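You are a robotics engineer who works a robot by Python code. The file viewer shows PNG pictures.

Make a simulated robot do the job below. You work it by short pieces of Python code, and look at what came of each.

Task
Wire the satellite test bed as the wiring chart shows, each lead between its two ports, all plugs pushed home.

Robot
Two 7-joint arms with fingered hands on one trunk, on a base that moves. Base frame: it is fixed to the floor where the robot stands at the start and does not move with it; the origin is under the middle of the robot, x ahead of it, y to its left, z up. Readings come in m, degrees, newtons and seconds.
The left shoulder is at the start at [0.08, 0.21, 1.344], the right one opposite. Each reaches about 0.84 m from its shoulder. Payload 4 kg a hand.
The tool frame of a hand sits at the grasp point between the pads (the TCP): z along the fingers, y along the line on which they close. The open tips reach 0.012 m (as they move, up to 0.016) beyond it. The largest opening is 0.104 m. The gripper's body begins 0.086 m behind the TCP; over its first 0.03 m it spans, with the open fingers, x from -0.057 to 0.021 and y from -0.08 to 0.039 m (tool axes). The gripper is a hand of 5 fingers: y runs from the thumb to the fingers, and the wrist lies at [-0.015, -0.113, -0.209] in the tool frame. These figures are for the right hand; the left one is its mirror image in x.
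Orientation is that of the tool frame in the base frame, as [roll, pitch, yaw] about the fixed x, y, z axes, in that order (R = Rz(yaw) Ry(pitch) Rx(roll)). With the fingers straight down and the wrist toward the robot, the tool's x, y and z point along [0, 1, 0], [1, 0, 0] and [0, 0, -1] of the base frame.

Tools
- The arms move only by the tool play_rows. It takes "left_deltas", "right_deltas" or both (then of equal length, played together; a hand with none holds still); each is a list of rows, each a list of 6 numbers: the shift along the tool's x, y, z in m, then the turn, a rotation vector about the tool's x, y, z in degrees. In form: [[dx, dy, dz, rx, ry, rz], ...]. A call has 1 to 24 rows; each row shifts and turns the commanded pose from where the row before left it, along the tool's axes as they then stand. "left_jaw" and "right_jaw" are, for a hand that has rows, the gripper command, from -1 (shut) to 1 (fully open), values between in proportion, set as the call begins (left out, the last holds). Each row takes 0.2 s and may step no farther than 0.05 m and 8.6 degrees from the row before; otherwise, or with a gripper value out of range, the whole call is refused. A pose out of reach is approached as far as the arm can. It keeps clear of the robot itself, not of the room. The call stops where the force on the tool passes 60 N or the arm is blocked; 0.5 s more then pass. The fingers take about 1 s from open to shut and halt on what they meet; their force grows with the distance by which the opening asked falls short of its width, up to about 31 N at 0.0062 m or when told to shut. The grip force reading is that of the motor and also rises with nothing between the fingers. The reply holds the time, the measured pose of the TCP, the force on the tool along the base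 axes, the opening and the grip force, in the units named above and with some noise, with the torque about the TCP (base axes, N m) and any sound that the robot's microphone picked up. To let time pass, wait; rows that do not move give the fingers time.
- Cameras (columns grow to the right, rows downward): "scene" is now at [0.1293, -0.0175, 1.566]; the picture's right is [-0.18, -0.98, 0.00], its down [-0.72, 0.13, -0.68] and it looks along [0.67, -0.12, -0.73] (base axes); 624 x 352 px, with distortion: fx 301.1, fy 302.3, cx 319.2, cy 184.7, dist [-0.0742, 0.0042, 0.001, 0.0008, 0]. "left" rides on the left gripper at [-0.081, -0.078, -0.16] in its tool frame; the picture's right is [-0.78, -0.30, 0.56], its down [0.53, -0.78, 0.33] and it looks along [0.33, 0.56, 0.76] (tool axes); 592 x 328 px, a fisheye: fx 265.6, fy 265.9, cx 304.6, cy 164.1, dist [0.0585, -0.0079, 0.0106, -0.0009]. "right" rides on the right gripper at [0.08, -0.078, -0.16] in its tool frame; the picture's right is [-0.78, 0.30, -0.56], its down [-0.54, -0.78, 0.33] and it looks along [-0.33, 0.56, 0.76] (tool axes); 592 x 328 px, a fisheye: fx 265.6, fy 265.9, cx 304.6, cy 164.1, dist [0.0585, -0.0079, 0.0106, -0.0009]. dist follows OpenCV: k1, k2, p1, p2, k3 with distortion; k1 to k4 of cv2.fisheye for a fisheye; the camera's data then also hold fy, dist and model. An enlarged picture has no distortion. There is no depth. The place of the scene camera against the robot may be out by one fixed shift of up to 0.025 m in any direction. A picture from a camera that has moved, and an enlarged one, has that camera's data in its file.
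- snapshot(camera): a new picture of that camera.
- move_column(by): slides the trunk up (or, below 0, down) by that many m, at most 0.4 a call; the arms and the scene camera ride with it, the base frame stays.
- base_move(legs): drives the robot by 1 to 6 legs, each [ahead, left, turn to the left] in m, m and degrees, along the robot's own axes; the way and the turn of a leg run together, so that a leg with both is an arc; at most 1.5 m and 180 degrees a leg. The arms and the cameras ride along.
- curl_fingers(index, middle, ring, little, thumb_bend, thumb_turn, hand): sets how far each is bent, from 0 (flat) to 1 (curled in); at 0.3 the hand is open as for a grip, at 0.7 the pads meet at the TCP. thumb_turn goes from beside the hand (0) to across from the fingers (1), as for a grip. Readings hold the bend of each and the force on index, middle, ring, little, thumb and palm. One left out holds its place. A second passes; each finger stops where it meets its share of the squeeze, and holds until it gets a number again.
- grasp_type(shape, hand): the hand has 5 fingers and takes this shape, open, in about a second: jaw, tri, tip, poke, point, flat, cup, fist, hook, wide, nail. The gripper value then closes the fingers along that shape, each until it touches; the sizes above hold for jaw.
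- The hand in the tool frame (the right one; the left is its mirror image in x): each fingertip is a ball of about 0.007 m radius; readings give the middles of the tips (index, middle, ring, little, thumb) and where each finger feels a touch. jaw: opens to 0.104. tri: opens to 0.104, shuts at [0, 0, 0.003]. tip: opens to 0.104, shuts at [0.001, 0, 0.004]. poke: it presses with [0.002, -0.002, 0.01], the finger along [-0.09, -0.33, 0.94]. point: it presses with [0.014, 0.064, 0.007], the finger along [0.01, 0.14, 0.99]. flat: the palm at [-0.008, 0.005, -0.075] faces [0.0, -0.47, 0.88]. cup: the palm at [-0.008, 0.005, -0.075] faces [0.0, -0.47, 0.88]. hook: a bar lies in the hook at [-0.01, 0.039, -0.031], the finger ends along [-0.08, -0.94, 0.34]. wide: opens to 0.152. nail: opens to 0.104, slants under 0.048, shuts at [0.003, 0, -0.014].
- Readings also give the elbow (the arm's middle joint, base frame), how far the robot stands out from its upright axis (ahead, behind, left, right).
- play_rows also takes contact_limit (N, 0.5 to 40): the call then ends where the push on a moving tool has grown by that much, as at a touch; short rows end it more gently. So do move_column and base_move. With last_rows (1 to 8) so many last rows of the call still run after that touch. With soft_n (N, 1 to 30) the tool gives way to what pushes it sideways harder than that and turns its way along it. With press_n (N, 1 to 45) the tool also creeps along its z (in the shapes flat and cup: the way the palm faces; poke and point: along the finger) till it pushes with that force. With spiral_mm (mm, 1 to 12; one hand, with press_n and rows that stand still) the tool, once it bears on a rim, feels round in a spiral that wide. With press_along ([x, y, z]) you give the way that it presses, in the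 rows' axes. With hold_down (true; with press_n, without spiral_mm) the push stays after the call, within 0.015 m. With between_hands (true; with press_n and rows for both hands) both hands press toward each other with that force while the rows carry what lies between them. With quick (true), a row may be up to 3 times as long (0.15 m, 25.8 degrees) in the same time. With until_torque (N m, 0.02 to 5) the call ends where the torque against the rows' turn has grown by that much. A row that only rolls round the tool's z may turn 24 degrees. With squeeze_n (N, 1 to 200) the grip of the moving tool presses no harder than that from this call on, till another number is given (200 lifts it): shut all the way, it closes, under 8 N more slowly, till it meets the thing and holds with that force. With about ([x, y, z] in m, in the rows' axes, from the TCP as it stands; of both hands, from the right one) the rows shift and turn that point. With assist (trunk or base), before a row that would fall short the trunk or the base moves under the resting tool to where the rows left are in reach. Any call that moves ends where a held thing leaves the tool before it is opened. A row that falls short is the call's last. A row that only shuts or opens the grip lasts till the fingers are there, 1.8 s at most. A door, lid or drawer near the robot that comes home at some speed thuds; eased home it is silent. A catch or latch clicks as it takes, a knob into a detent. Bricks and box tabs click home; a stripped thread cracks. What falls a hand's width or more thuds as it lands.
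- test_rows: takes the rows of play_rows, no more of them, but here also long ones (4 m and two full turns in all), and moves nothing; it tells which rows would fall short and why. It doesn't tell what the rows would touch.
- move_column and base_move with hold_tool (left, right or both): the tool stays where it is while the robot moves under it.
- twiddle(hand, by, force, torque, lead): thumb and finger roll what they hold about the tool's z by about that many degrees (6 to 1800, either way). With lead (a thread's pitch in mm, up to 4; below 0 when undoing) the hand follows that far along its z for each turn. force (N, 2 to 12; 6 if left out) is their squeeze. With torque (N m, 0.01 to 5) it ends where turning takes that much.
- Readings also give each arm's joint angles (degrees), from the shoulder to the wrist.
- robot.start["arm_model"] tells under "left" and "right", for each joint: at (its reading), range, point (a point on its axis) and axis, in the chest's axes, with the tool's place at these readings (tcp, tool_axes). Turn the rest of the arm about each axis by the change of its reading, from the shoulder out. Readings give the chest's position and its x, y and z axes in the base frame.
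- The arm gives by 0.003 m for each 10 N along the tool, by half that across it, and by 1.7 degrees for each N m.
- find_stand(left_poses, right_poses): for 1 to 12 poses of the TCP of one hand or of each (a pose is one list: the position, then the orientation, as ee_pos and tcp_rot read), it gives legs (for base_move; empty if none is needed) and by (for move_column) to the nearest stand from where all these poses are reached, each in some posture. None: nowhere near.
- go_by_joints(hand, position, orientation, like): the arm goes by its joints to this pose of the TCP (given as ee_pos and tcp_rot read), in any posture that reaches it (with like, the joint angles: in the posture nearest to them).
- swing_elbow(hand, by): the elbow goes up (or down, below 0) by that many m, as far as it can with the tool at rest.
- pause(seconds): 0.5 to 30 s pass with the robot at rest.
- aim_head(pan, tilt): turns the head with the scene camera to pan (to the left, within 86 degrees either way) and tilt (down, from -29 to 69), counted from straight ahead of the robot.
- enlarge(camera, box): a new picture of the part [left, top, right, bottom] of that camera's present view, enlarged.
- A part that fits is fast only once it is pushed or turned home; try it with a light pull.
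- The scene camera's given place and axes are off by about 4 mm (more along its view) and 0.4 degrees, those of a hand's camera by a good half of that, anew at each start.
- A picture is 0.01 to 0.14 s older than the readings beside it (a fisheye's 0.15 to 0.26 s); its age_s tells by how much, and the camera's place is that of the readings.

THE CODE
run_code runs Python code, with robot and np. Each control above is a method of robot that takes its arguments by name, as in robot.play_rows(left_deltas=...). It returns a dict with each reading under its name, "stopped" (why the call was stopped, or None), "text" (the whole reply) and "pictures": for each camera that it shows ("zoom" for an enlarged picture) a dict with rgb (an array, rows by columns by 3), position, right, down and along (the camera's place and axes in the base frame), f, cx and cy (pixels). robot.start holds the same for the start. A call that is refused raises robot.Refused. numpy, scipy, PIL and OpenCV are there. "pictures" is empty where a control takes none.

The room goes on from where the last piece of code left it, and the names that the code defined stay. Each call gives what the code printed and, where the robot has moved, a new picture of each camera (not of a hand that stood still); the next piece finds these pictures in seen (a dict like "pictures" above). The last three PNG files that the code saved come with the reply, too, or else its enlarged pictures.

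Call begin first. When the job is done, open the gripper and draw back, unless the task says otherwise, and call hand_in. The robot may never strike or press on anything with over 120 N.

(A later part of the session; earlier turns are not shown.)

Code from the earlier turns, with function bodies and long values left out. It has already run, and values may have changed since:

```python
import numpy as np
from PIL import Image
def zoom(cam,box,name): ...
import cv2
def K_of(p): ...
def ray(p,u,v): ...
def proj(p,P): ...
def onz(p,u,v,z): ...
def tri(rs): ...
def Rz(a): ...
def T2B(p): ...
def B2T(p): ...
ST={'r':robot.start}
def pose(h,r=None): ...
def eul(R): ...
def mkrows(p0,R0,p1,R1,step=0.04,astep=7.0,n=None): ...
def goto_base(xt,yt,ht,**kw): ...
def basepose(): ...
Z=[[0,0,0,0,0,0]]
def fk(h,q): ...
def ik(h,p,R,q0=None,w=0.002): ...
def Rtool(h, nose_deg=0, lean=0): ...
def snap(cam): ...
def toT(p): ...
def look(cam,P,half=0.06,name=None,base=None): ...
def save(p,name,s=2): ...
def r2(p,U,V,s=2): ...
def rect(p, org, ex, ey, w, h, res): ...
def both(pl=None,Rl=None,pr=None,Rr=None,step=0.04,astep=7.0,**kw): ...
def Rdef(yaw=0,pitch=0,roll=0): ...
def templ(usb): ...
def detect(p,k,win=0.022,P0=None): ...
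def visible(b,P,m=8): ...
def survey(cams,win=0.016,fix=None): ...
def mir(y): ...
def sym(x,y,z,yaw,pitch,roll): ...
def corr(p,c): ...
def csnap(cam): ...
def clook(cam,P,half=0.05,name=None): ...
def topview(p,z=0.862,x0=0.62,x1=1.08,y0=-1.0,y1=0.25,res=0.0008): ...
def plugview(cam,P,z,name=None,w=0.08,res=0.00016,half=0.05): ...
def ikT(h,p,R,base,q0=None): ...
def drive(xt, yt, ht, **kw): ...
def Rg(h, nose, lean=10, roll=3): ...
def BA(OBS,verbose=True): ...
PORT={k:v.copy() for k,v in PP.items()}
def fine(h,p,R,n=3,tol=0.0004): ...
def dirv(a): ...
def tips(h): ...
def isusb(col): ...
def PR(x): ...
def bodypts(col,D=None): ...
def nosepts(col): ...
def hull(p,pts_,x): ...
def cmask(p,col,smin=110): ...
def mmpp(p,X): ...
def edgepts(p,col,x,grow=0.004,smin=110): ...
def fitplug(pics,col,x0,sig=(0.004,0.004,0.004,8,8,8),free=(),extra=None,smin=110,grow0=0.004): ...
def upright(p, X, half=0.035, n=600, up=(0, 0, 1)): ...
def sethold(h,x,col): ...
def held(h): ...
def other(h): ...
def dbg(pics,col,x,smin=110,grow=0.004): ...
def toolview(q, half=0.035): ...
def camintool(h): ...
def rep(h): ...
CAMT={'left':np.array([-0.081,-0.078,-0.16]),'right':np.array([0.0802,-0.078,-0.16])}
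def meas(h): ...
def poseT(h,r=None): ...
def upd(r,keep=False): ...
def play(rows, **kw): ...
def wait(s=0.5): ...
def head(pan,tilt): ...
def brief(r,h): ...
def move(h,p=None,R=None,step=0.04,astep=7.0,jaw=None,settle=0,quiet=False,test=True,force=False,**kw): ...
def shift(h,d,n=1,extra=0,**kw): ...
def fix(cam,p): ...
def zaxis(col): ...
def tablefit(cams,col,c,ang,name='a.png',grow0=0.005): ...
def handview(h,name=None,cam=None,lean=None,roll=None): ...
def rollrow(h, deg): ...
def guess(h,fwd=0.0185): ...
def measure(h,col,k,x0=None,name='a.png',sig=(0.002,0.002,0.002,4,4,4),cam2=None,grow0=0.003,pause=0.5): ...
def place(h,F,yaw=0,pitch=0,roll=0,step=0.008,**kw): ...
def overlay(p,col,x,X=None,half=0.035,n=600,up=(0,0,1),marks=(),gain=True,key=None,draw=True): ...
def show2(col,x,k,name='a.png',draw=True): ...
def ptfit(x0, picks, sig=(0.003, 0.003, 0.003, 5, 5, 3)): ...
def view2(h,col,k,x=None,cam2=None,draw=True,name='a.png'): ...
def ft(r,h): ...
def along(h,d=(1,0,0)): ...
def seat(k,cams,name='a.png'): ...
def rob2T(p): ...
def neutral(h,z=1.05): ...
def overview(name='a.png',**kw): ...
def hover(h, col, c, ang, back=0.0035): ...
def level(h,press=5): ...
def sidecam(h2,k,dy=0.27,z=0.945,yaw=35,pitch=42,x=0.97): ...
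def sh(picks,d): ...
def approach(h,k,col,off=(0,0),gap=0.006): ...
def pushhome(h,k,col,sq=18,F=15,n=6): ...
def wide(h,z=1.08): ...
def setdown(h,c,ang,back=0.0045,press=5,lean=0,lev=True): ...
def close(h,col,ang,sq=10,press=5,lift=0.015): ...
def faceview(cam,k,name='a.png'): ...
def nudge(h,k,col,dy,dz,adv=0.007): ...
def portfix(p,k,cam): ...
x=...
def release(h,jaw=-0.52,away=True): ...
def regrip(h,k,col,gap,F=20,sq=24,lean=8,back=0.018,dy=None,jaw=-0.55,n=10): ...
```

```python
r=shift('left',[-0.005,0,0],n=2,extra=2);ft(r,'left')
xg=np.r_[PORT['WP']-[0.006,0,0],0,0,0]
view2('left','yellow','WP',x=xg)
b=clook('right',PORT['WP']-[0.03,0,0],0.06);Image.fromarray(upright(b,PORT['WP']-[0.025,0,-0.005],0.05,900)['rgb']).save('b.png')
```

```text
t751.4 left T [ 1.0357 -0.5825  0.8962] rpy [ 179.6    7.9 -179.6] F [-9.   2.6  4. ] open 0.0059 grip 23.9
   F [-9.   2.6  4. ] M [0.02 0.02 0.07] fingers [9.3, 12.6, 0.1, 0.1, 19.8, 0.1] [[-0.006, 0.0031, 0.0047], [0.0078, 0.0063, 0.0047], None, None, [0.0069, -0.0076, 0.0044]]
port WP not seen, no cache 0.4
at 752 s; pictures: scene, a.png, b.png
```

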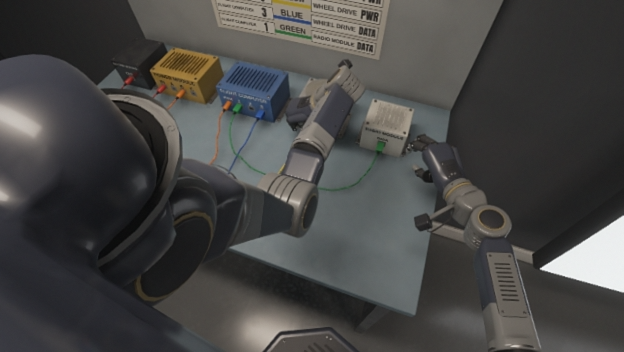

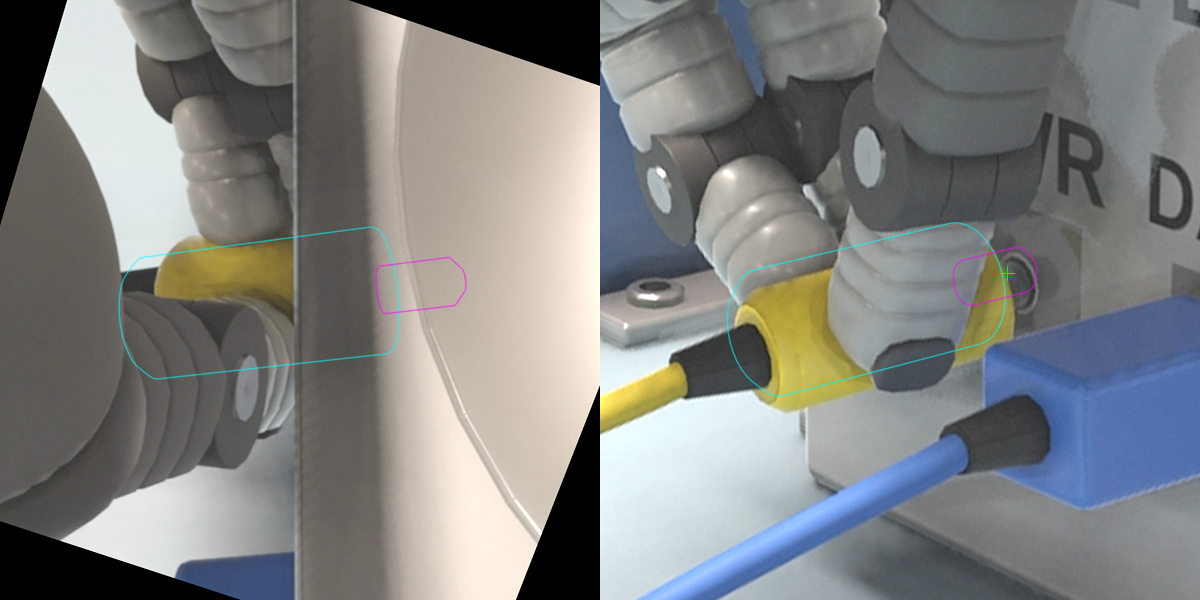

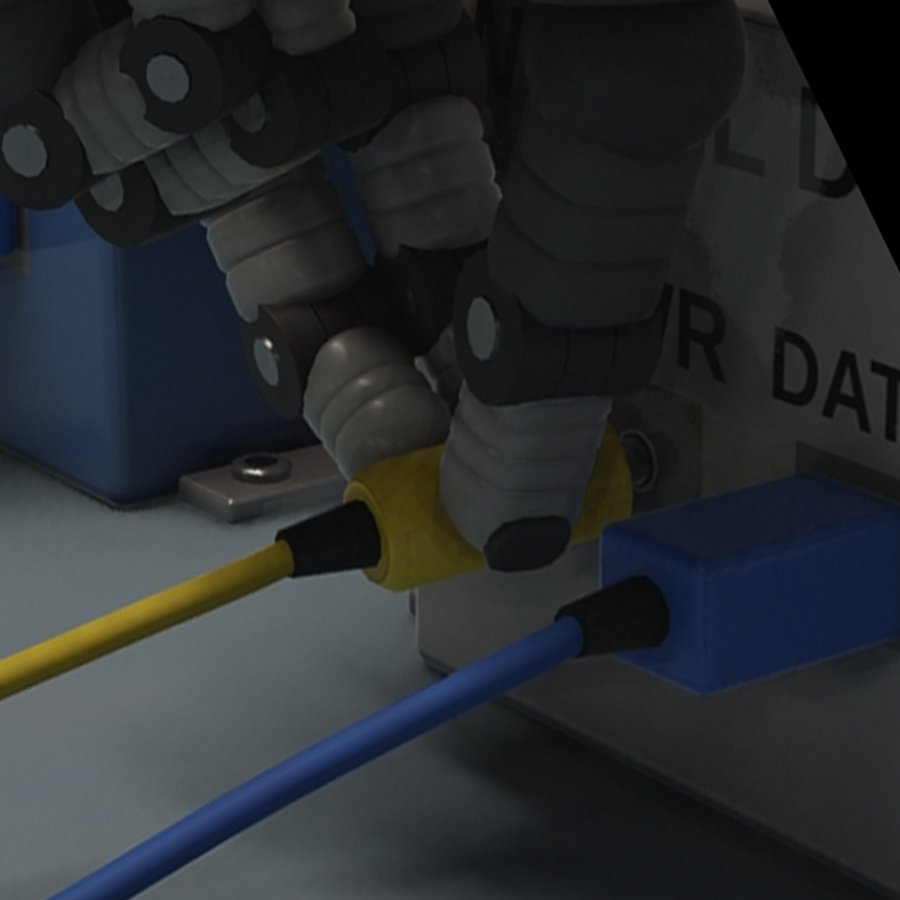

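```python
r=shift('left',[-0.004,0,0],n=2,extra=1);ft(r,'left')
r=play({'left':Z*3},left_jaw=-0.56);ft(r,'left')
shift('left',[-0.004,0,0.002],n=1)
shift('left',[-0.006,0,0.022],n=3,contact_limit=6)
shift('left',[-0.05,0,0.04],n=3)
upd(robot.grasp_type(shape='tip',hand='left'),keep=True)
r=play({'left':Z*3},left_jaw=-0.6);print(r['left_fingertips'],r['left_opening'])
wait(0.5)
xg=np.r_[PORT['WP']-[0.0055,0,0],0,0,0]
a=clook('left',xg[:3]-[0.01,0,0],0.035);b=clook('right',xg[:3]-[0.012,0,0],0.035)
ST['ab']=(a,b);show2('yellow',xg,'WP')
```

```text
t752.6 left T [ 1.0329 -0.5827  0.8961] rpy [ 179.6    8.1 -179.7] F [-5.6  2.2  3.8] open 0.0054 grip 23.9
   F [-5.6  2.2  3.8] M [0.02 0.02 0.07] fingers [10.9, 12.1, 0.1, 0.0, 19.4, 0.1] [[-0.0077, 0.0029, 0.0051], [0.0079, 0.0061, 0.0044], None, None, [0.0061, -0.0082, 0.0042]]
   F [-0.  -0.1 -0.7] M [ 0.   -0.03  0.04] fingers [0.0, 0.0, 0.0, 0.0, 0.1, 0.0] None
t755.9 left T [ 1.0322 -0.5836  0.8956] rpy [ 179.6    7.9 -180. ] F [-0.2  0.2  0. ] open 0.025 grip 0.0
t757.2 left T [ 1.026  -0.5839  0.918 ] rpy [ 179.6    7.9 -180. ] F [ 0.2  0.  -0.4] open 0.025 grip 0.1
t758.2 left T [ 0.9759 -0.584   0.9581] rpy [179.7   8.1 180. ] F [ 0.5 -0.3  0. ] open 0.025 grip 0.1
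[[-0.0022, 0.0168, 0.0041], [0.0095, -0.0042, -0.0472], [0.0252, -0.0069, -0.0563], [0.0356, -0.0089, -0.0617], [0.0001, -0.0182, 0.0023]] 0.0199
at 762 s; pictures: scene, left, a.png
```

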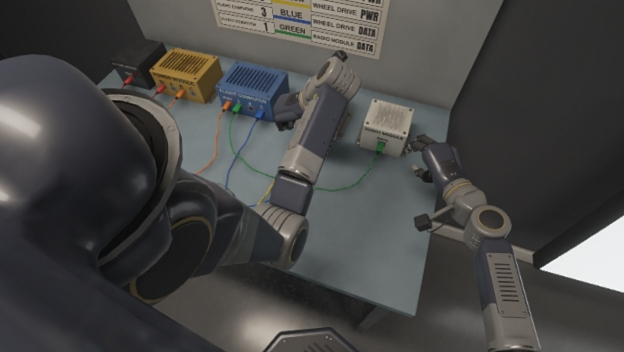

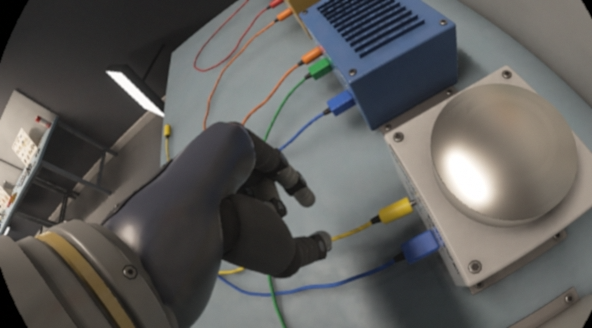

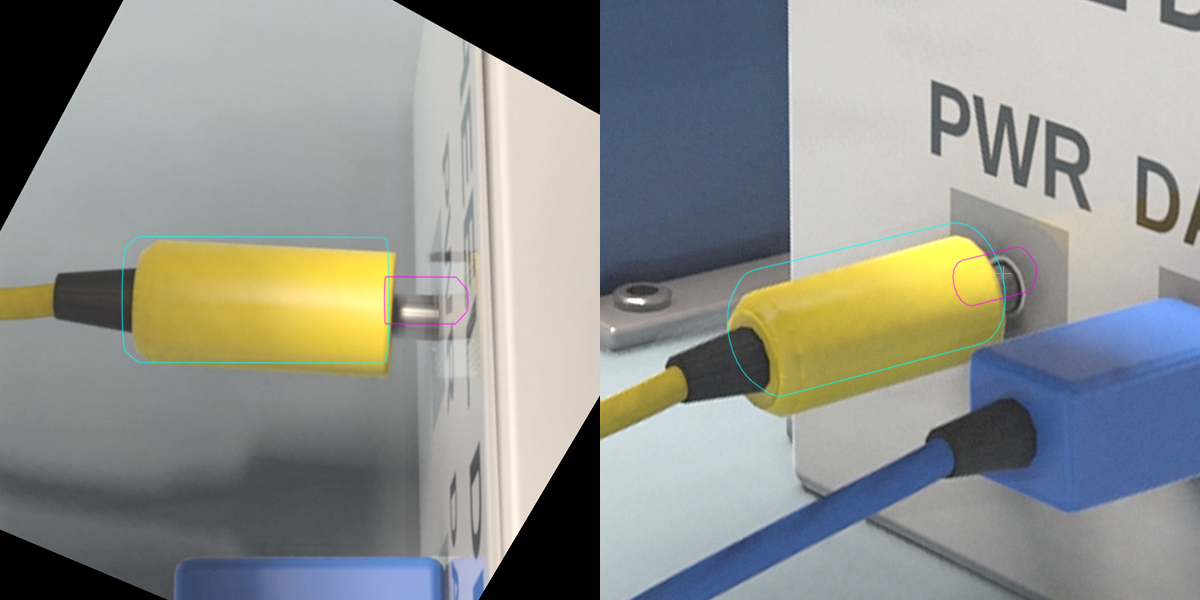

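```python
def rearpinch(h,k,gap,dy=0.0,dz=0.0,lean=20,sq=14):
    tg=PORT[k]+[-gap-0.0303-0.0105,dy,0.0025+dz];R=Rg(h,0,lean,0)
    move(h,tg+[-0.004,0,0.03],R,step=0.02,quiet=True,jaw=-0.6)
    r=move(h,tg,R,step=0.004,contact_limit=3);ft(r,h)
    if r['stopped']: return False
    r=play({h:Z*4},squeeze_n=sq,**{h+'_jaw':-1});brief(r,h);ft(r,h);return True
def sideview(cam,k,name='b.png',half=0.045):
    X=PORT[k]-[0.025,0,-0.003];b=clook(cam,X,half*1.25);im=upright(b,X,half,700)['rgb'].astype(float)
    im=(255*(im/max(np.percentile(im,99.5),60)).clip(0,1)**0.7).astype(np.uint8)
    if name: Image.fromarray(im).save(name)
    return im
ok=rearpinch('left','WP',0.0045,dy=0.0005,dz=-0.0015)
wait(0.5);i1=sideview('right','WP',None)
a=clook('left',PORT['WP']-[0.03,0,0],0.05);i2=upright(a,PORT['WP']-[0.03,0,0],0.04,700,up=(0,1,0))['rgb']
Image.fromarray(np.hstack([i2,i1])).save('a.png')
```

```text
t764.6 left T [ 1.0052 -0.587   0.893 ] rpy [ 179.9   19.9 -179.9] F [ 0.3 -0.3  1.3] open 0.0236 grip 0.1
   F [ 0.3 -0.3  1.3] M [ 0.01 -0.03  0.  ] fingers [0.0, 0.0, 0.0, 0.1, 0.0, 0.0] None
t766.8 left T [ 1.0051 -0.587   0.8931] rpy [ 179.9   19.9 -179.8] F [ 0.4 -0.2  1.3] open 0.0002 grip 5.3
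   F [ 0.4 -0.2  1.3] M [-0.01  0.01  0.01] fingers [3.2, 0.0, 0.0, 0.0, 2.7, 0.1] [[-0.0009, 0.0014, 0.0072], None, None, None, [0.0001, -0.0032, 0.0068]]
at 767 s; pictures: scene, left, a.png
```

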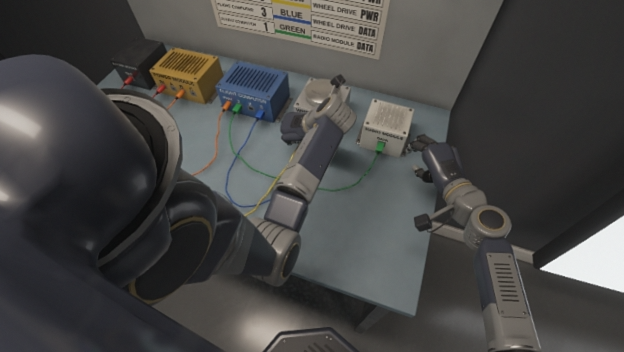

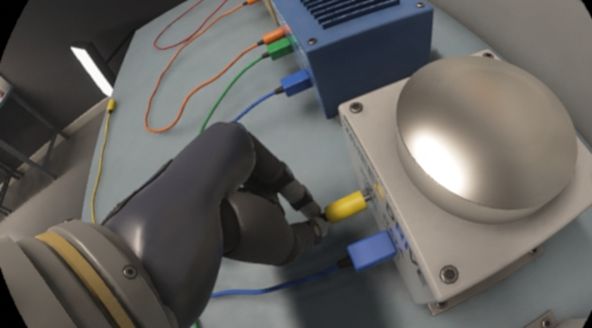

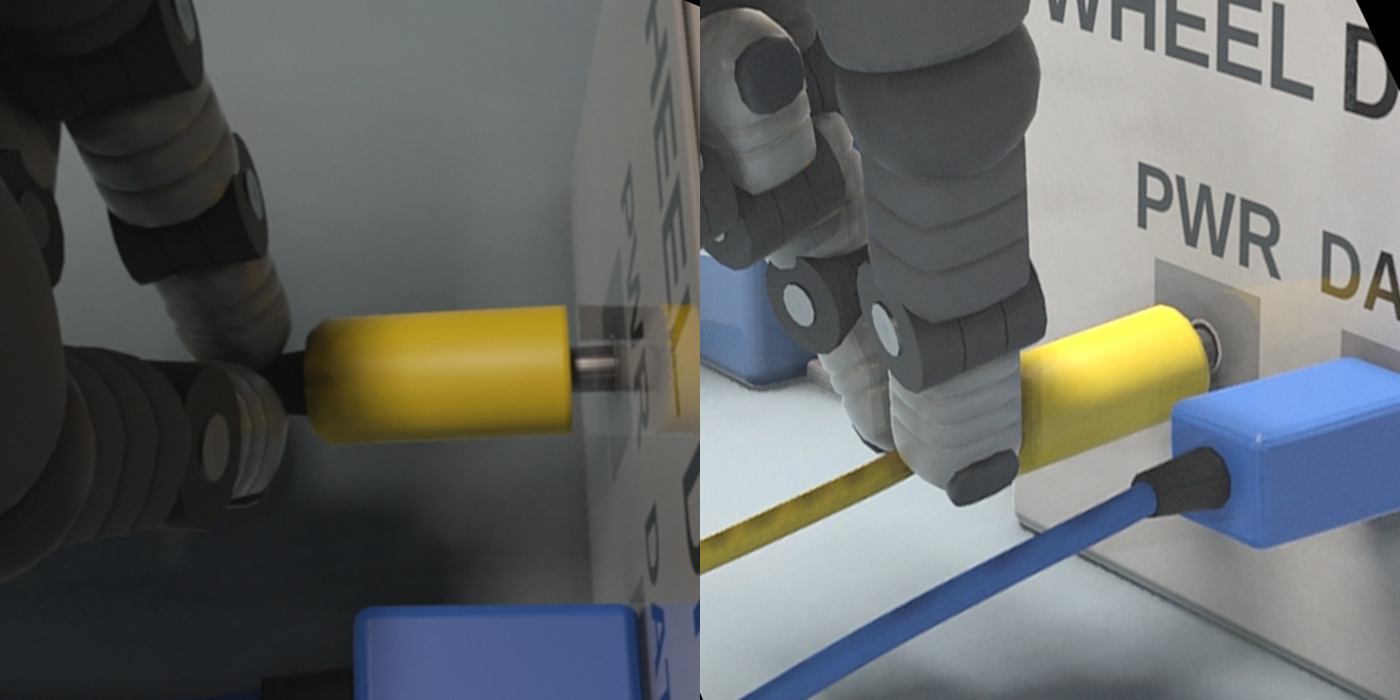

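```python
r=play({'left':Z*3},left_jaw=-0.62)
r=shift('left',[0.0015,0.0005,-0.0045],n=2,contact_limit=3)
r=play({'left':Z*4},squeeze_n=14,left_jaw=-1);brief(r,'left');ft(r,'left')
r=shift('left',[0,0,0.003],n=3,extra=3);ft(r,'left')
def two(h,k,name='a.png'):
    wait(0.5);i1=sideview(other(h),k,None)
    a=clook(h,PORT[k]-[0.03,0,0],0.05);i2=upright(a,PORT[k]-[0.03,0,0],0.04,700,up=(0,1,0))['rgb'].astype(float)
    i2=(255*(i2/max(np.percentile(i2,99.5),60)).clip(0,1)**0.7).astype(np.uint8)
    Image.fromarray(np.hstack([i2,i1])).save(name)
two('left','WP')
```

```text
t769.5 left T [ 1.0064 -0.5865  0.8887] rpy [ 179.9   19.9 -179.8] F [-0.5 -0.2 -0.6] open 0.021 grip 0.1
t771.4 left T [ 1.0064 -0.5865  0.8888] rpy [ 179.9   19.9 -179.8] F [-1.  -0.4 -0.2] open 0.0 grip 13.6
   F [-1.  -0.4 -0.2] M [0.01 0.03 0.05] fingers [14.5, 0.0, 0.1, 0.1, 12.8, 0.0] [[-0.0011, 0.0017, 0.0051], None, None, None, [-0.0003, -0.004, 0.0038]]
t772.8 left T [ 1.0064 -0.5866  0.8915] rpy [ 180.    19.8 -179.8] F [-1.8  0.9 -0.6] open 0.0 grip 14.1
   F [-1.8  0.9 -0.6] M [ 0.03 -0.01 -0.03] fingers [14.7, 0.1, 0.1, 0.1, 12.3, 0.1] [[-0.0018, 0.0022, 0.0055], None, None, None, [0.0001, -0.0048, 0.0039]]
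at 773 s; pictures: scene, a.png
```

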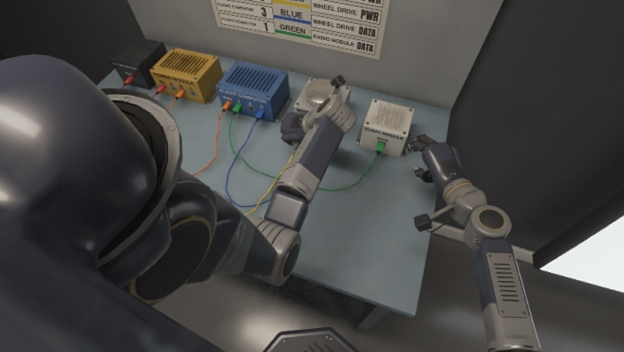

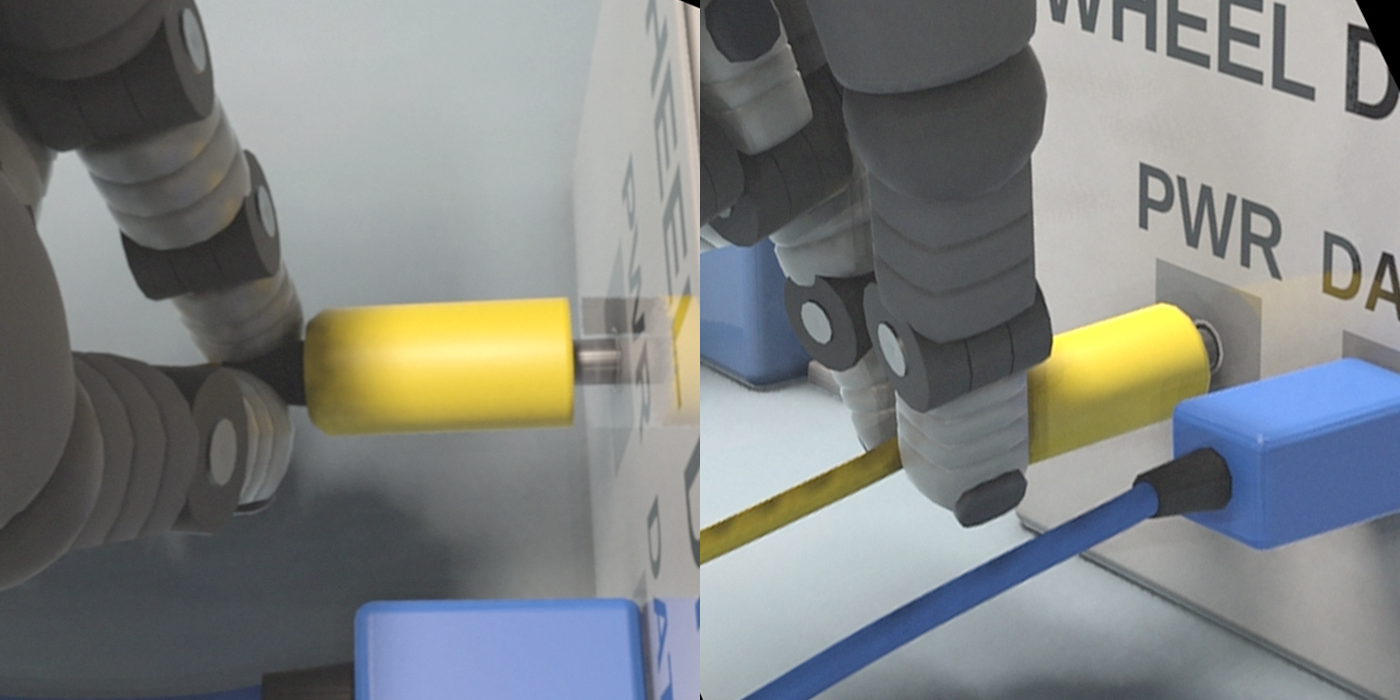

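```python
r=shift('left',[0,0,0.002],n=2,extra=3);ft(r,'left')
r=play({'left':Z*10},press_n=18,press_along=along('left'));brief(r,'left');ft(r,'left')
two('left','WP')
```

```text
t774.4 left T [ 1.0061 -0.5867  0.8935] rpy [ 180.    19.9 -179.7] F [-1.8 -0.1 -0.8] open 0.0 grip 13.8
   F [-1.8 -0.1 -0.8] M [0.   0.   0.03] fingers [14.5, 0.0, 0.0, 0.0, 12.5, 0.0] [[-0.0018, 0.0018, 0.0053], None, None, None, [0.0001, -0.0037, 0.0043]]
t776.6 left T [ 1.0135 -0.5842  0.8917] rpy [ 179.9   19.1 -179.2] F [-17.2   2.3   0.4] open 0.0 grip 14.5
   F [-17.2   2.3   0.4] M [0.03 0.09 0.12] fingers [20.5, 0.0, 0.1, 0.0, 12.1, 0.0] [[-0.0026, 0.0041, 0.0056], None, None, None, [0.0051, -0.0023, 0.0042]]
at 777 s; pictures: scene, left, a.png
```

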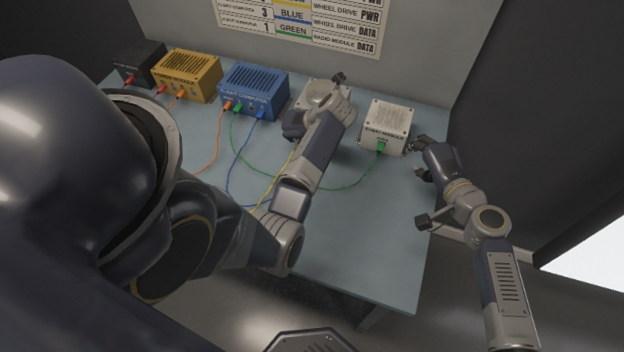

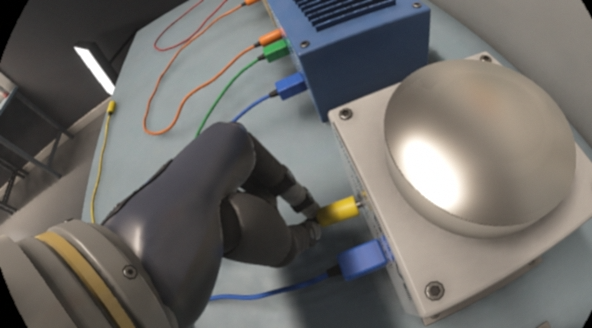

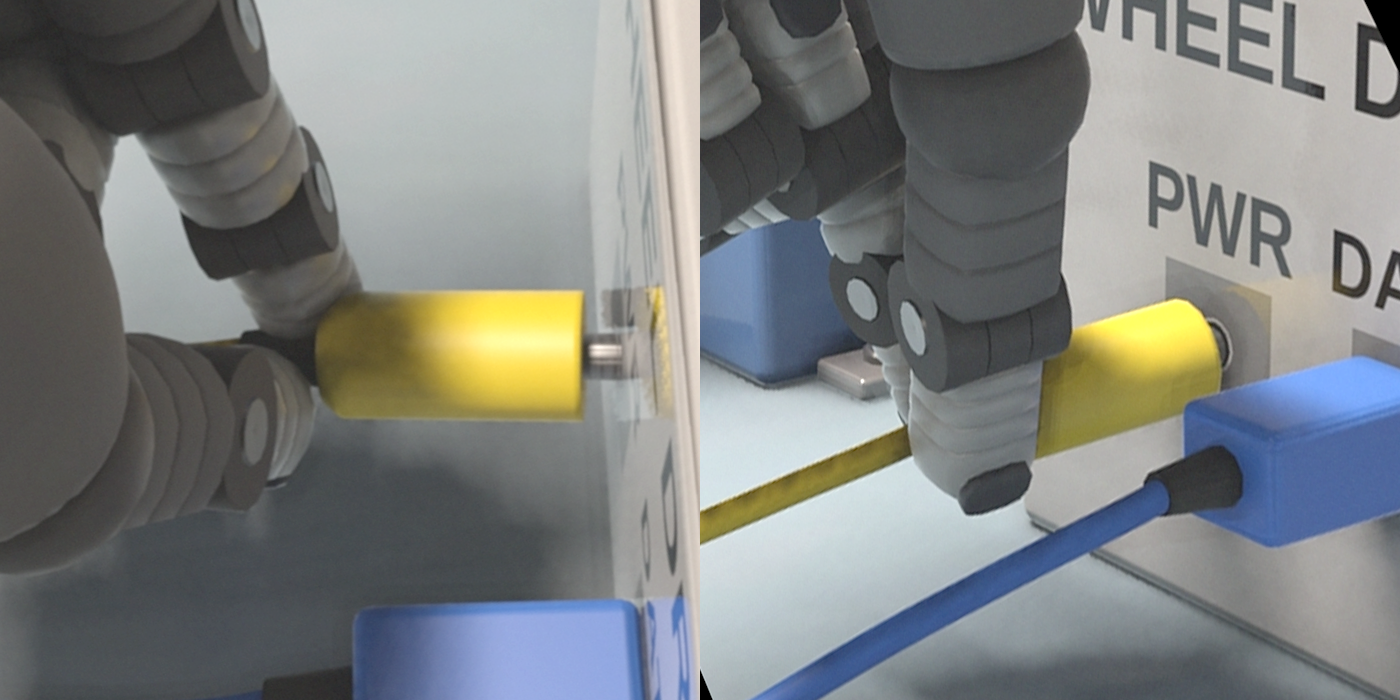

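```python
def wiggle(h,amp=0.0007,n=8,turns=1):
    p,R=poseT(h);P=[np.zeros(3)]+[amp*np.array([0,np.cos(a),np.sin(a)]) for a in np.arange(n*turns)*2*np.pi/n]+[np.zeros(3)]
    return [[float(v) for v in R.T@(P[i+1]-P[i])]+[0,0,0] for i in range(len(P)-1)]
r=play({'left':Z*4+wiggle('left',0.0009)+Z*2},press_n=24,press_along=along('left'),squeeze_n=20,left_jaw=-1);brief(r,'left');ft(r,'left')
two('left','WP')
```

```text
t780.4 left T [ 1.0151 -0.5823  0.8917] rpy [ 179.9   19.  -179.1] F [-25.1   4.3   2.1] open 0.0 grip 19.3
   F [-25.1   4.3   2.1] M [0.03 0.13 0.2 ] fingers [32.0, 0.1, 0.0, 0.1, 17.3, 0.0] [[-0.002, 0.0041, 0.0049], None, None, None, [0.0058, -0.002, 0.0031]]
at 781 s; pictures: scene, a.png
```

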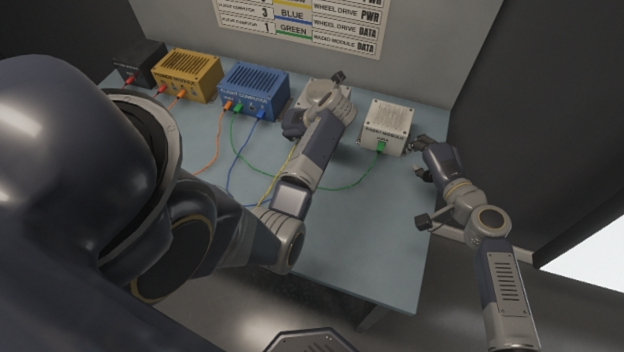

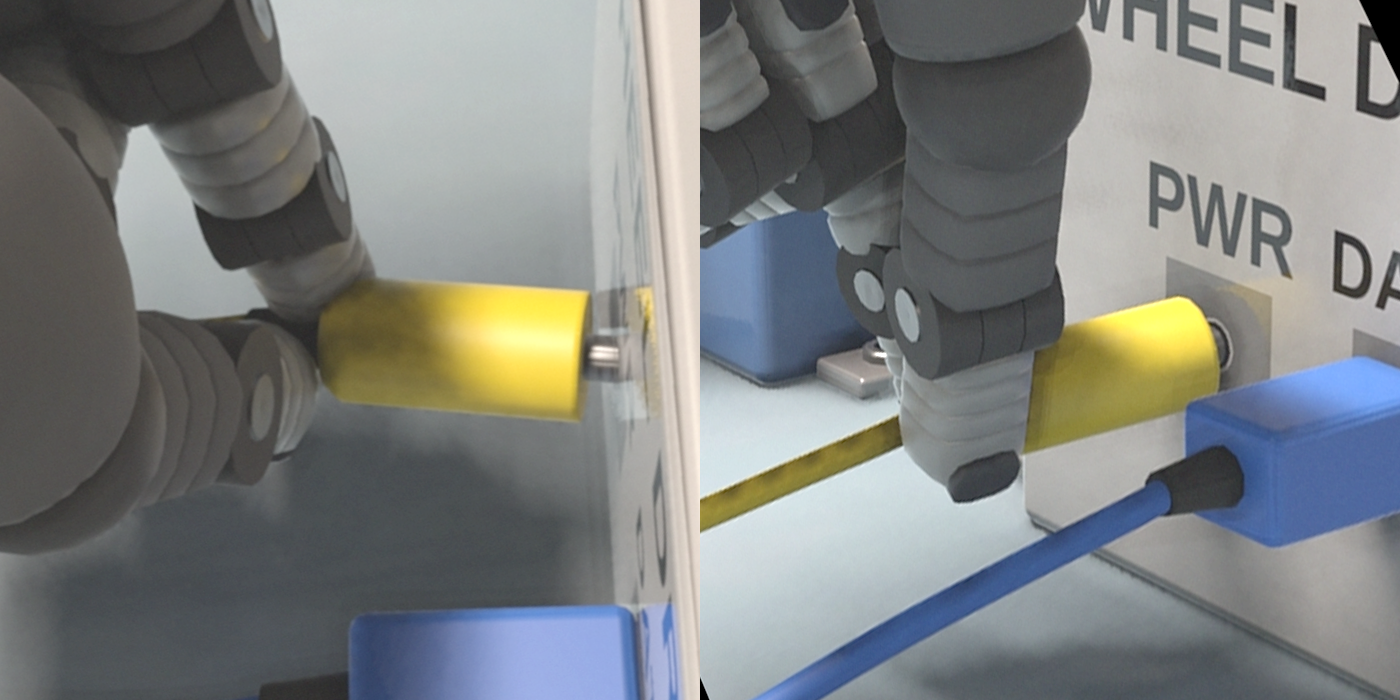

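```python
def lat(h,dy,dz,n):
    p,R=poseT(h);return [[float(v) for v in R.T@np.array([0,dy,dz])/n]+[0,0,0]]*n
r=play({'left':Z*3+lat('left',-0.0035,0.0005,6)+Z*3},press_n=16,press_along=along('left'));brief(r,'left');ft(r,'left')
two('left','WP')
```

```text
SOUND heard snap
t783.5 left T [ 1.0167 -0.5879  0.8941] rpy [-180.    19.5 -179.3] F [-12.6   3.9   2.4] open 0.0 grip 19.5
   F [-12.6   3.9   2.4] M [0.   0.05 0.2 ] fingers [28.1, 0.0, 0.1, 0.0, 15.7, 0.0] [[-0.0016, 0.005, 0.0057], None, None, None, [0.005, -0.0037, 0.0042]]
at 784 s; pictures: scene, left, a.png
```

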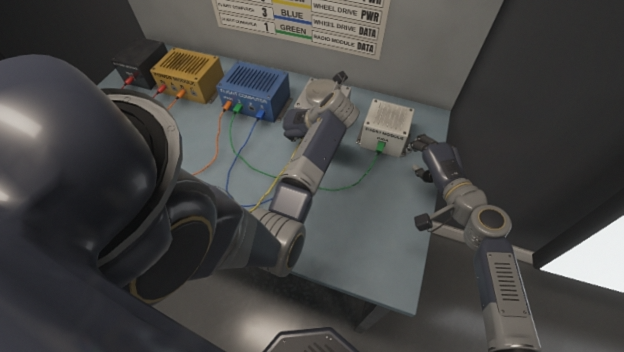

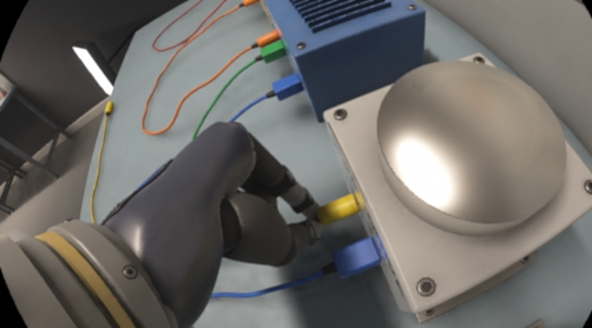

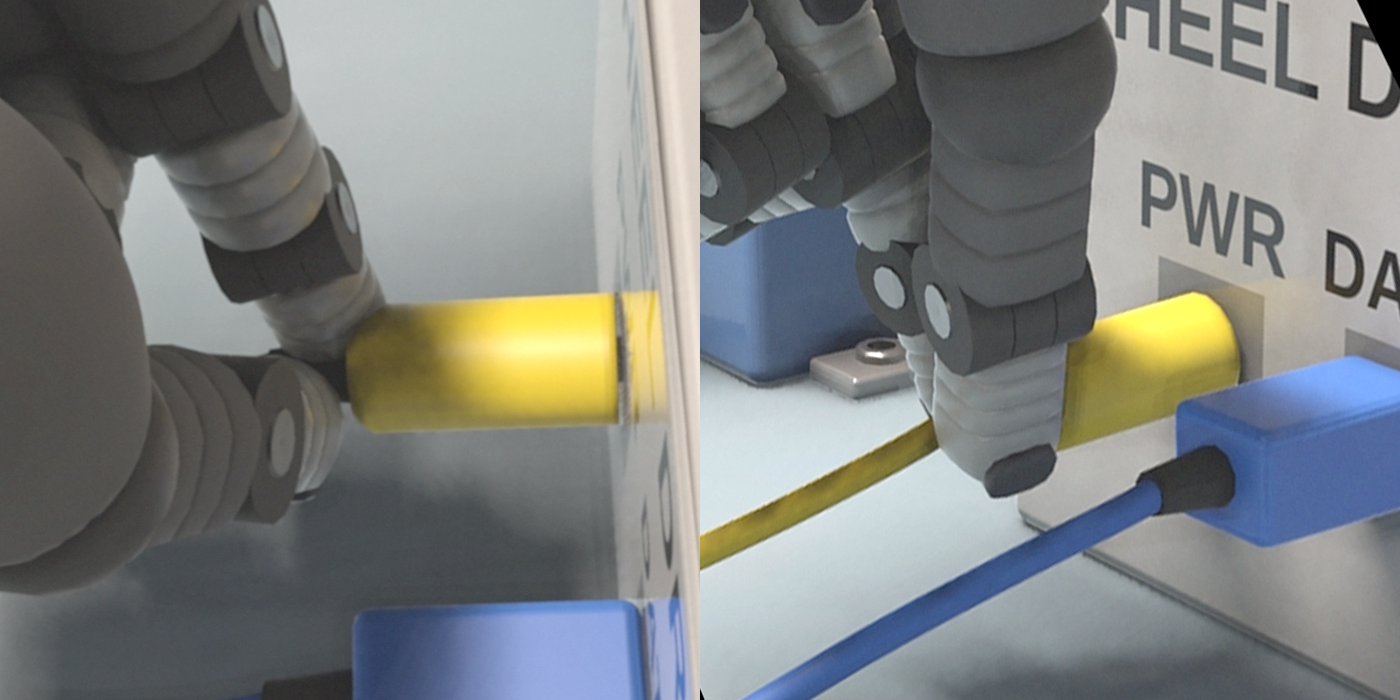

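```python
r=play({'left':lat('left',0.0007,0,2)+Z*5},press_n=18,press_along=along('left'));brief(r,'left');ft(r,'left')
def rearrelease(h):
    f=-B2T(ST['r'][h+'_force'])[0]
    if f>6: r=shift(h,[-min(0.00033*(f-4),0.007),0,0],n=2,extra=1)
    r=play({h:Z*3},**{h+'_jaw':-0.62});ft(r,h)
    shift(h,[-0.006,0,0.025],n=3,contact_limit=5)
rearrelease('left')
move('right',[0.80,-1.25,1.05],Rdef(-10,10),quiet=True)
def gapview(h,keys,lean=15,ret=False):
    # hand camera put just before the plane of the faces, above the plugs
    s=1 if h=='left' else -1
    R=Rg(h,0,lean,0);c_=R@CAMT[h];y=np.mean([PORT[k][1] for k in keys])
    p=np.array([1.046,y-s*0.04,1.115])-c_
    move(h,p,R,step=0.03);wait(0.5);ims=[]
    for k in keys:
        X=PORT[k]-[0.008,0,0];a=clook(h,X,0.02);im=upright(a,X,0.016,400,up=(0,1,0))['rgb'].astype(float)
        im=np.ascontiguousarray((255*(im/max(np.percentile(im,99.5),60)).clip(0,1)**0.7).astype(np.uint8));cv2.putText(im,k,(8,24),0,0.8,(255,255,255),2);ims.append(im)
    return ims
ims=gapview('left',['WP','WD'])
print(ikT('left',[1.007,-0.80,0.893],Rg('left',0,20,0),basepose(),ST['r']['left_joint angles']))
ims+=gapview('left',['RD'])
Image.fromarray(np.hstack(ims)).save('a.png')
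```

```text
t785.7 left T [ 1.0164 -0.5879  0.8936] rpy [-180.    19.2 -179.2] F [-17.2   3.1   1.6] open 0.0 grip 19.7
   F [-17.2   3.1   1.6] M [0.01 0.07 0.19] fingers [29.2, 0.1, 0.0, 0.0, 16.3, 0.0] [[-0.0023, 0.0051, 0.0062], None, None, None, [0.0055, -0.003, 0.0039]]
t786.4 left T [ 1.0153 -0.5881  0.8928] rpy [-179.8   19.4 -179.4] F [-13.5   3.1   1.3] open 0.0 grip 20.1
   F [-0.1 -0.2  0.6] M [ 0.03 -0.01  0.02] fingers [0.0, 0.0, 0.0, 0.0, 0.0, 0.0] None
t790.4 left T [ 1.0147 -0.5902  0.9187] rpy [179.9  19.9 179.9] F [ 0.2 -0.4 -0.3] open 0.0217 grip 0.1
t794.6 left T [ 1.0091 -0.5687  0.9395] rpy [-179.9   15.1  179.8] F [-0.3 -0.3  0.7] open 0.0217 grip 0.1
(array([-36.,  49.,  65.,  45., -87., -73., 123.]), np.float64(0.0), np.float64(0.0), array([ 0.63, -0.85,  1.14]))
t797.7 left T [ 1.0088 -0.7621  0.9387] rpy [-180.    15.1  179.9] F [-0.  -0.4  0.2] open 0.0217 grip 0.3
at 798 s; pictures: scene, right, left, a.png
```

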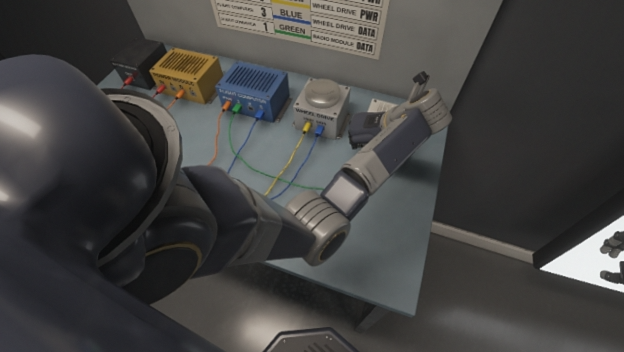

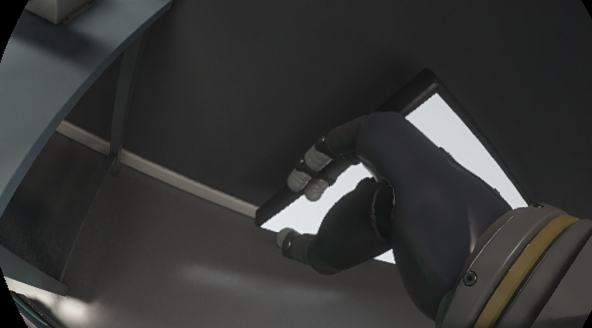

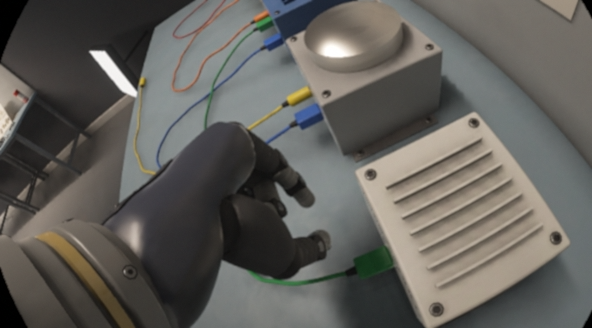

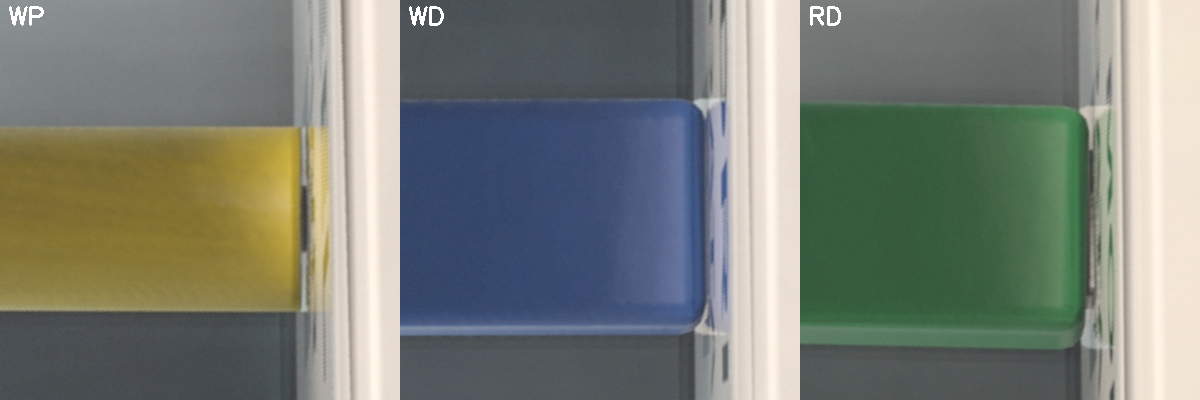

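```python
def repress(h,k,gap,dy=0.0,dz=-0.001,F=18):
    s=1 if h=='left' else -1
    if not rearpinch(h,k,gap,dy=dy,dz=dz,sq=14): return
    r=play({h:lat(h,-s*0.0018,0.0004,6)+Z*2+wiggle(h,0.0007)+Z*2},press_n=F,press_along=along(h));brief(r,h);ft(r,h)
    rearrelease(h)
repress('left','RD',0.0005,dy=-0.0008)
ims=gapview('left',['RD'])
Image.fromarray(np.hstack(ims)).save('a.png')
```

```text
t801.3 left T [ 1.0107 -0.8019  0.893 ] rpy [-179.9   19.9 -179.8] F [-0.4 -0.2  0.8] open 0.0222 grip 0.0
   F [-0.4 -0.2  0.8] M [ 0.01 -0.    0.02] fingers [0.1, 0.1, 0.0, 0.0, 0.0, 0.0] None
t803.5 left T [ 1.0107 -0.8019  0.893 ] rpy [-180.    19.9 -179.7] F [-2.2 -1.3  0.6] open 0.0005 grip 14.4
   F [-2.2 -1.3  0.6] M [-0.02  0.05  0.01] fingers [7.7, 0.1, 0.0, 0.0, 9.1, 0.0] [[-0.002, 0.0033, 0.0045], None, None, None, [-0.0006, -0.0019, 0.0039]]
t807.5 left T [ 1.0168 -0.8025  0.8947] rpy [ 179.8   19.4 -179.3] F [-17.1   0.8   1.6] open 0.0003 grip 13.9
   F [-17.1   0.8   1.6] M [-0.01  0.08  0.15] fingers [21.7, 0.0, 0.0, 0.0, 12.4, 0.0] [[-0.0023, 0.0066, 0.0048], None, None, None, [0.0039, -0.002, 0.0042]]
t808.2 left T [ 1.0159 -0.8027  0.8931] rpy [-180.    19.5 -179.4] F [-10.8   0.7   2.5] open 0.0003 grip 13.9
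   F [ 0.5 -0.4  0.8] M [-0.01  0.02 -0.01] fingers [0.1, 0.1, 0.0, 0.0, 0.1, 0.0] None
t812.3 left T [ 1.0136 -0.8025  0.9179] rpy [ 179.9   19.8 -179.8] F [-0.1  0.6  0.2] open 0.0214 grip 0.1
t813.2 left T [ 1.0089 -0.7632  0.94  ] rpy [179.9  15.1 179.8] F [-0.  -0.8  0.2] open 0.0214 grip 0.1
at 814 s; pictures: scene, a.png
```

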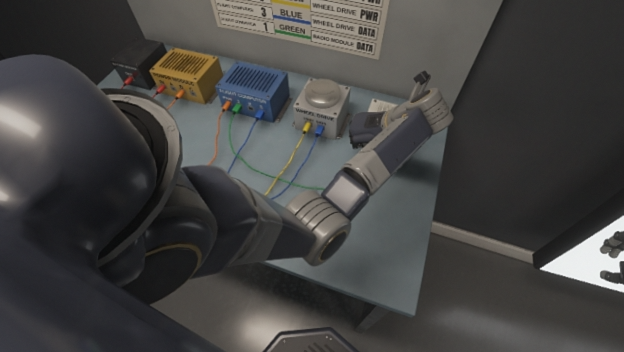

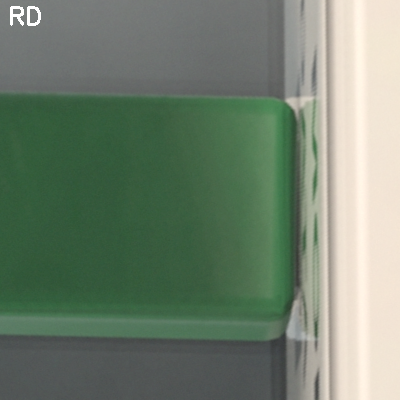

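```python
move('left',[0.95,-0.72,1.0],quiet=True)
wide('left');wide('right')
drive(0.32,-0.83,-20);drive(0.31,-0.30,0);head(0,58)
overview()
```

```text
base [  0.32   -0.828 -19.971] None
base [ 0.317 -0.304  0.258] None
at 828 s; pictures: scene, right, left, a.png
```

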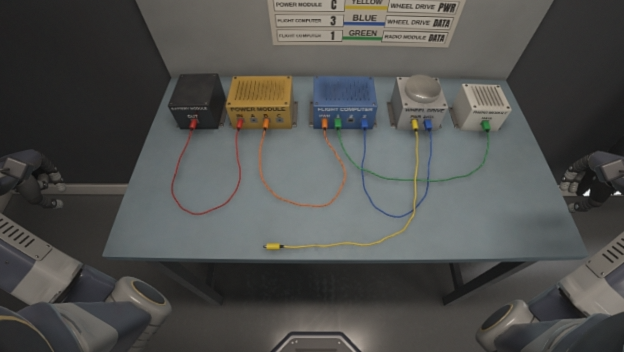

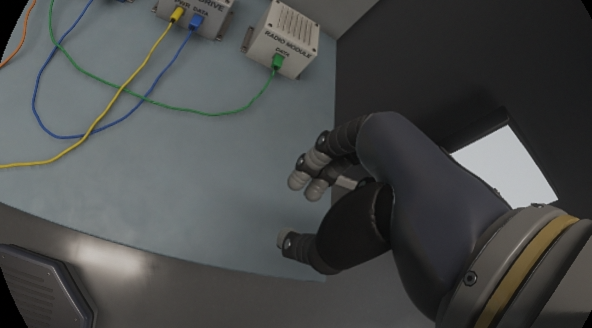

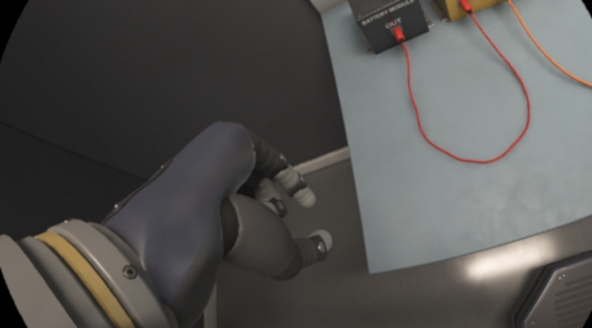

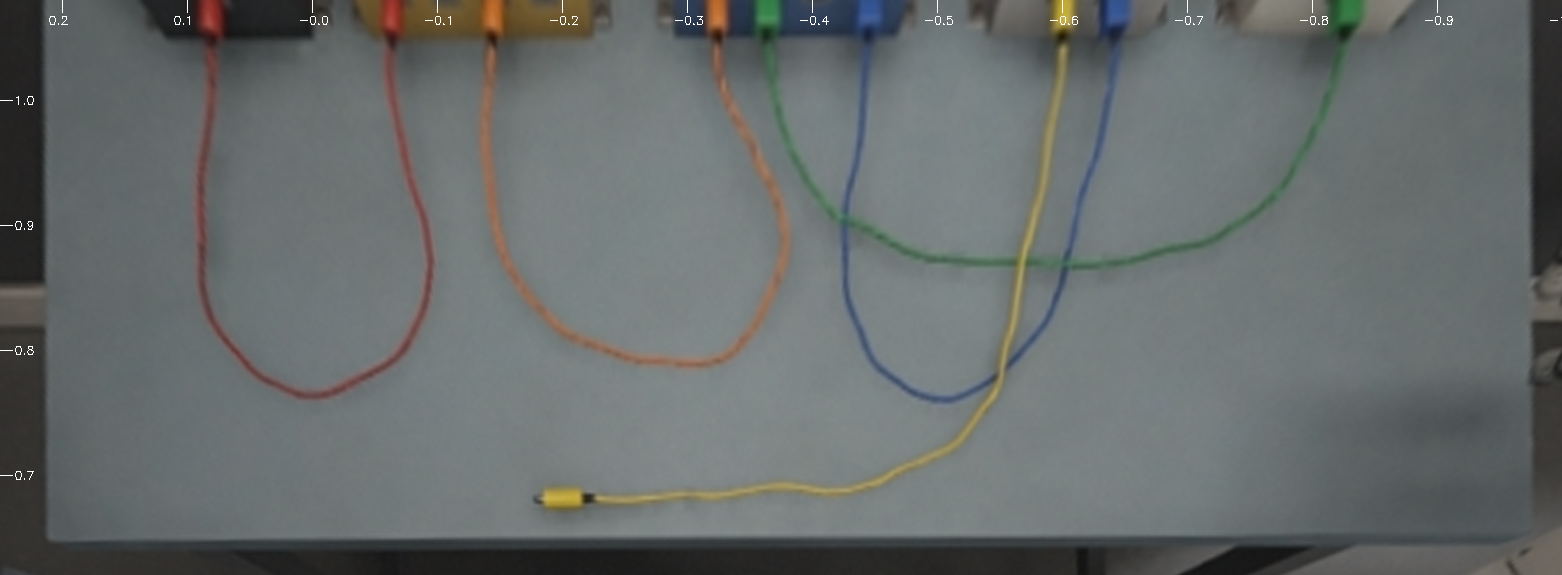

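```python
neutral('right');neutral('left')
drive(0.255,0.01,20);head(-40,58)
c,ang=hover('right','yellow',(0.679,-0.199),90)
if setdown('right',c,ang,lean=0,press=5):
    close('right','yellow',ang,sq=10,press=5)
```

```text
t829.6 right T [ 0.7383 -0.5719  1.0506] rpy [-179.9   -0.    90.2] F [0.2 1.1 0.7] open 0.028 grip 0.1
t831.2 left T [ 0.7358 -0.0332  1.0502] rpy [180.    0.1  90.3] F [ 0.  -0.5 -0.7] open 0.0214 grip 0.0
base [ 0.25   0.012 20.028] None
t838.8 right T [ 0.6795 -0.2188  0.8941] rpy [180.   0.  90.] F [-0.6  0.8 -0.4] open 0.028 grip 0.1
plug centre [ 0.6808 -0.2037  0.8581] angle 91.5
t843.2 right T [ 0.6812 -0.2077  0.8619] rpy [180.    0.1  91.5] F [-0.4 -0.8  5. ] open 0.029 grip 0.1
   F [-0.4 -0.8  5. ] M [-0.01  0.12  0.01] fingers [0.1, 0.5, 0.0, 0.0, 4.4, 0.1] [None, [-0.0124, 0.0185, 0.0112], None, None, [0.003, -0.0255, 0.0118]]
0.8 [4.0, 0.1, 0.0, 0.1, 0.3, 0.1]
-0.8 [1.4, 0.1, 0.0, 0.1, 3.0, 0.0]
t845.2 right T [ 0.6815 -0.2082  0.8612] rpy [180.    0.   91.4] F [-0.3 -0.2  3.4] open 0.0284 grip 0.1
t846.5 right T [ 0.6812 -0.2078  0.8626] rpy [-179.8    0.1   91.5] F [-2.4  0.2  6.9] open 0.0073 grip 9.6
plug centre [ 0.6797 -0.2037  0.8581] angle 88.9
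hold [ 0.0192 -0.0007  0.0045]
t848.0 right T [ 0.6809 -0.2074  0.8743] rpy [-179.9    0.    91.5] F [ 0.2 -0.2 -0.6] open 0.008 grip 9.7
   F [ 0.2 -0.2 -0.6] M [-0.   -0.01  0.04] fingers [4.9, 5.7, 0.0, 0.0, 10.5, 0.0] [[0.0075, 0.0048, 0.0033], [-0.0082, 0.0038, 0.0041], None, None, [-0.0016, -0.0108, 0.0035]]
at 848 s; pictures: scene, right, left, a.png, b.png
```

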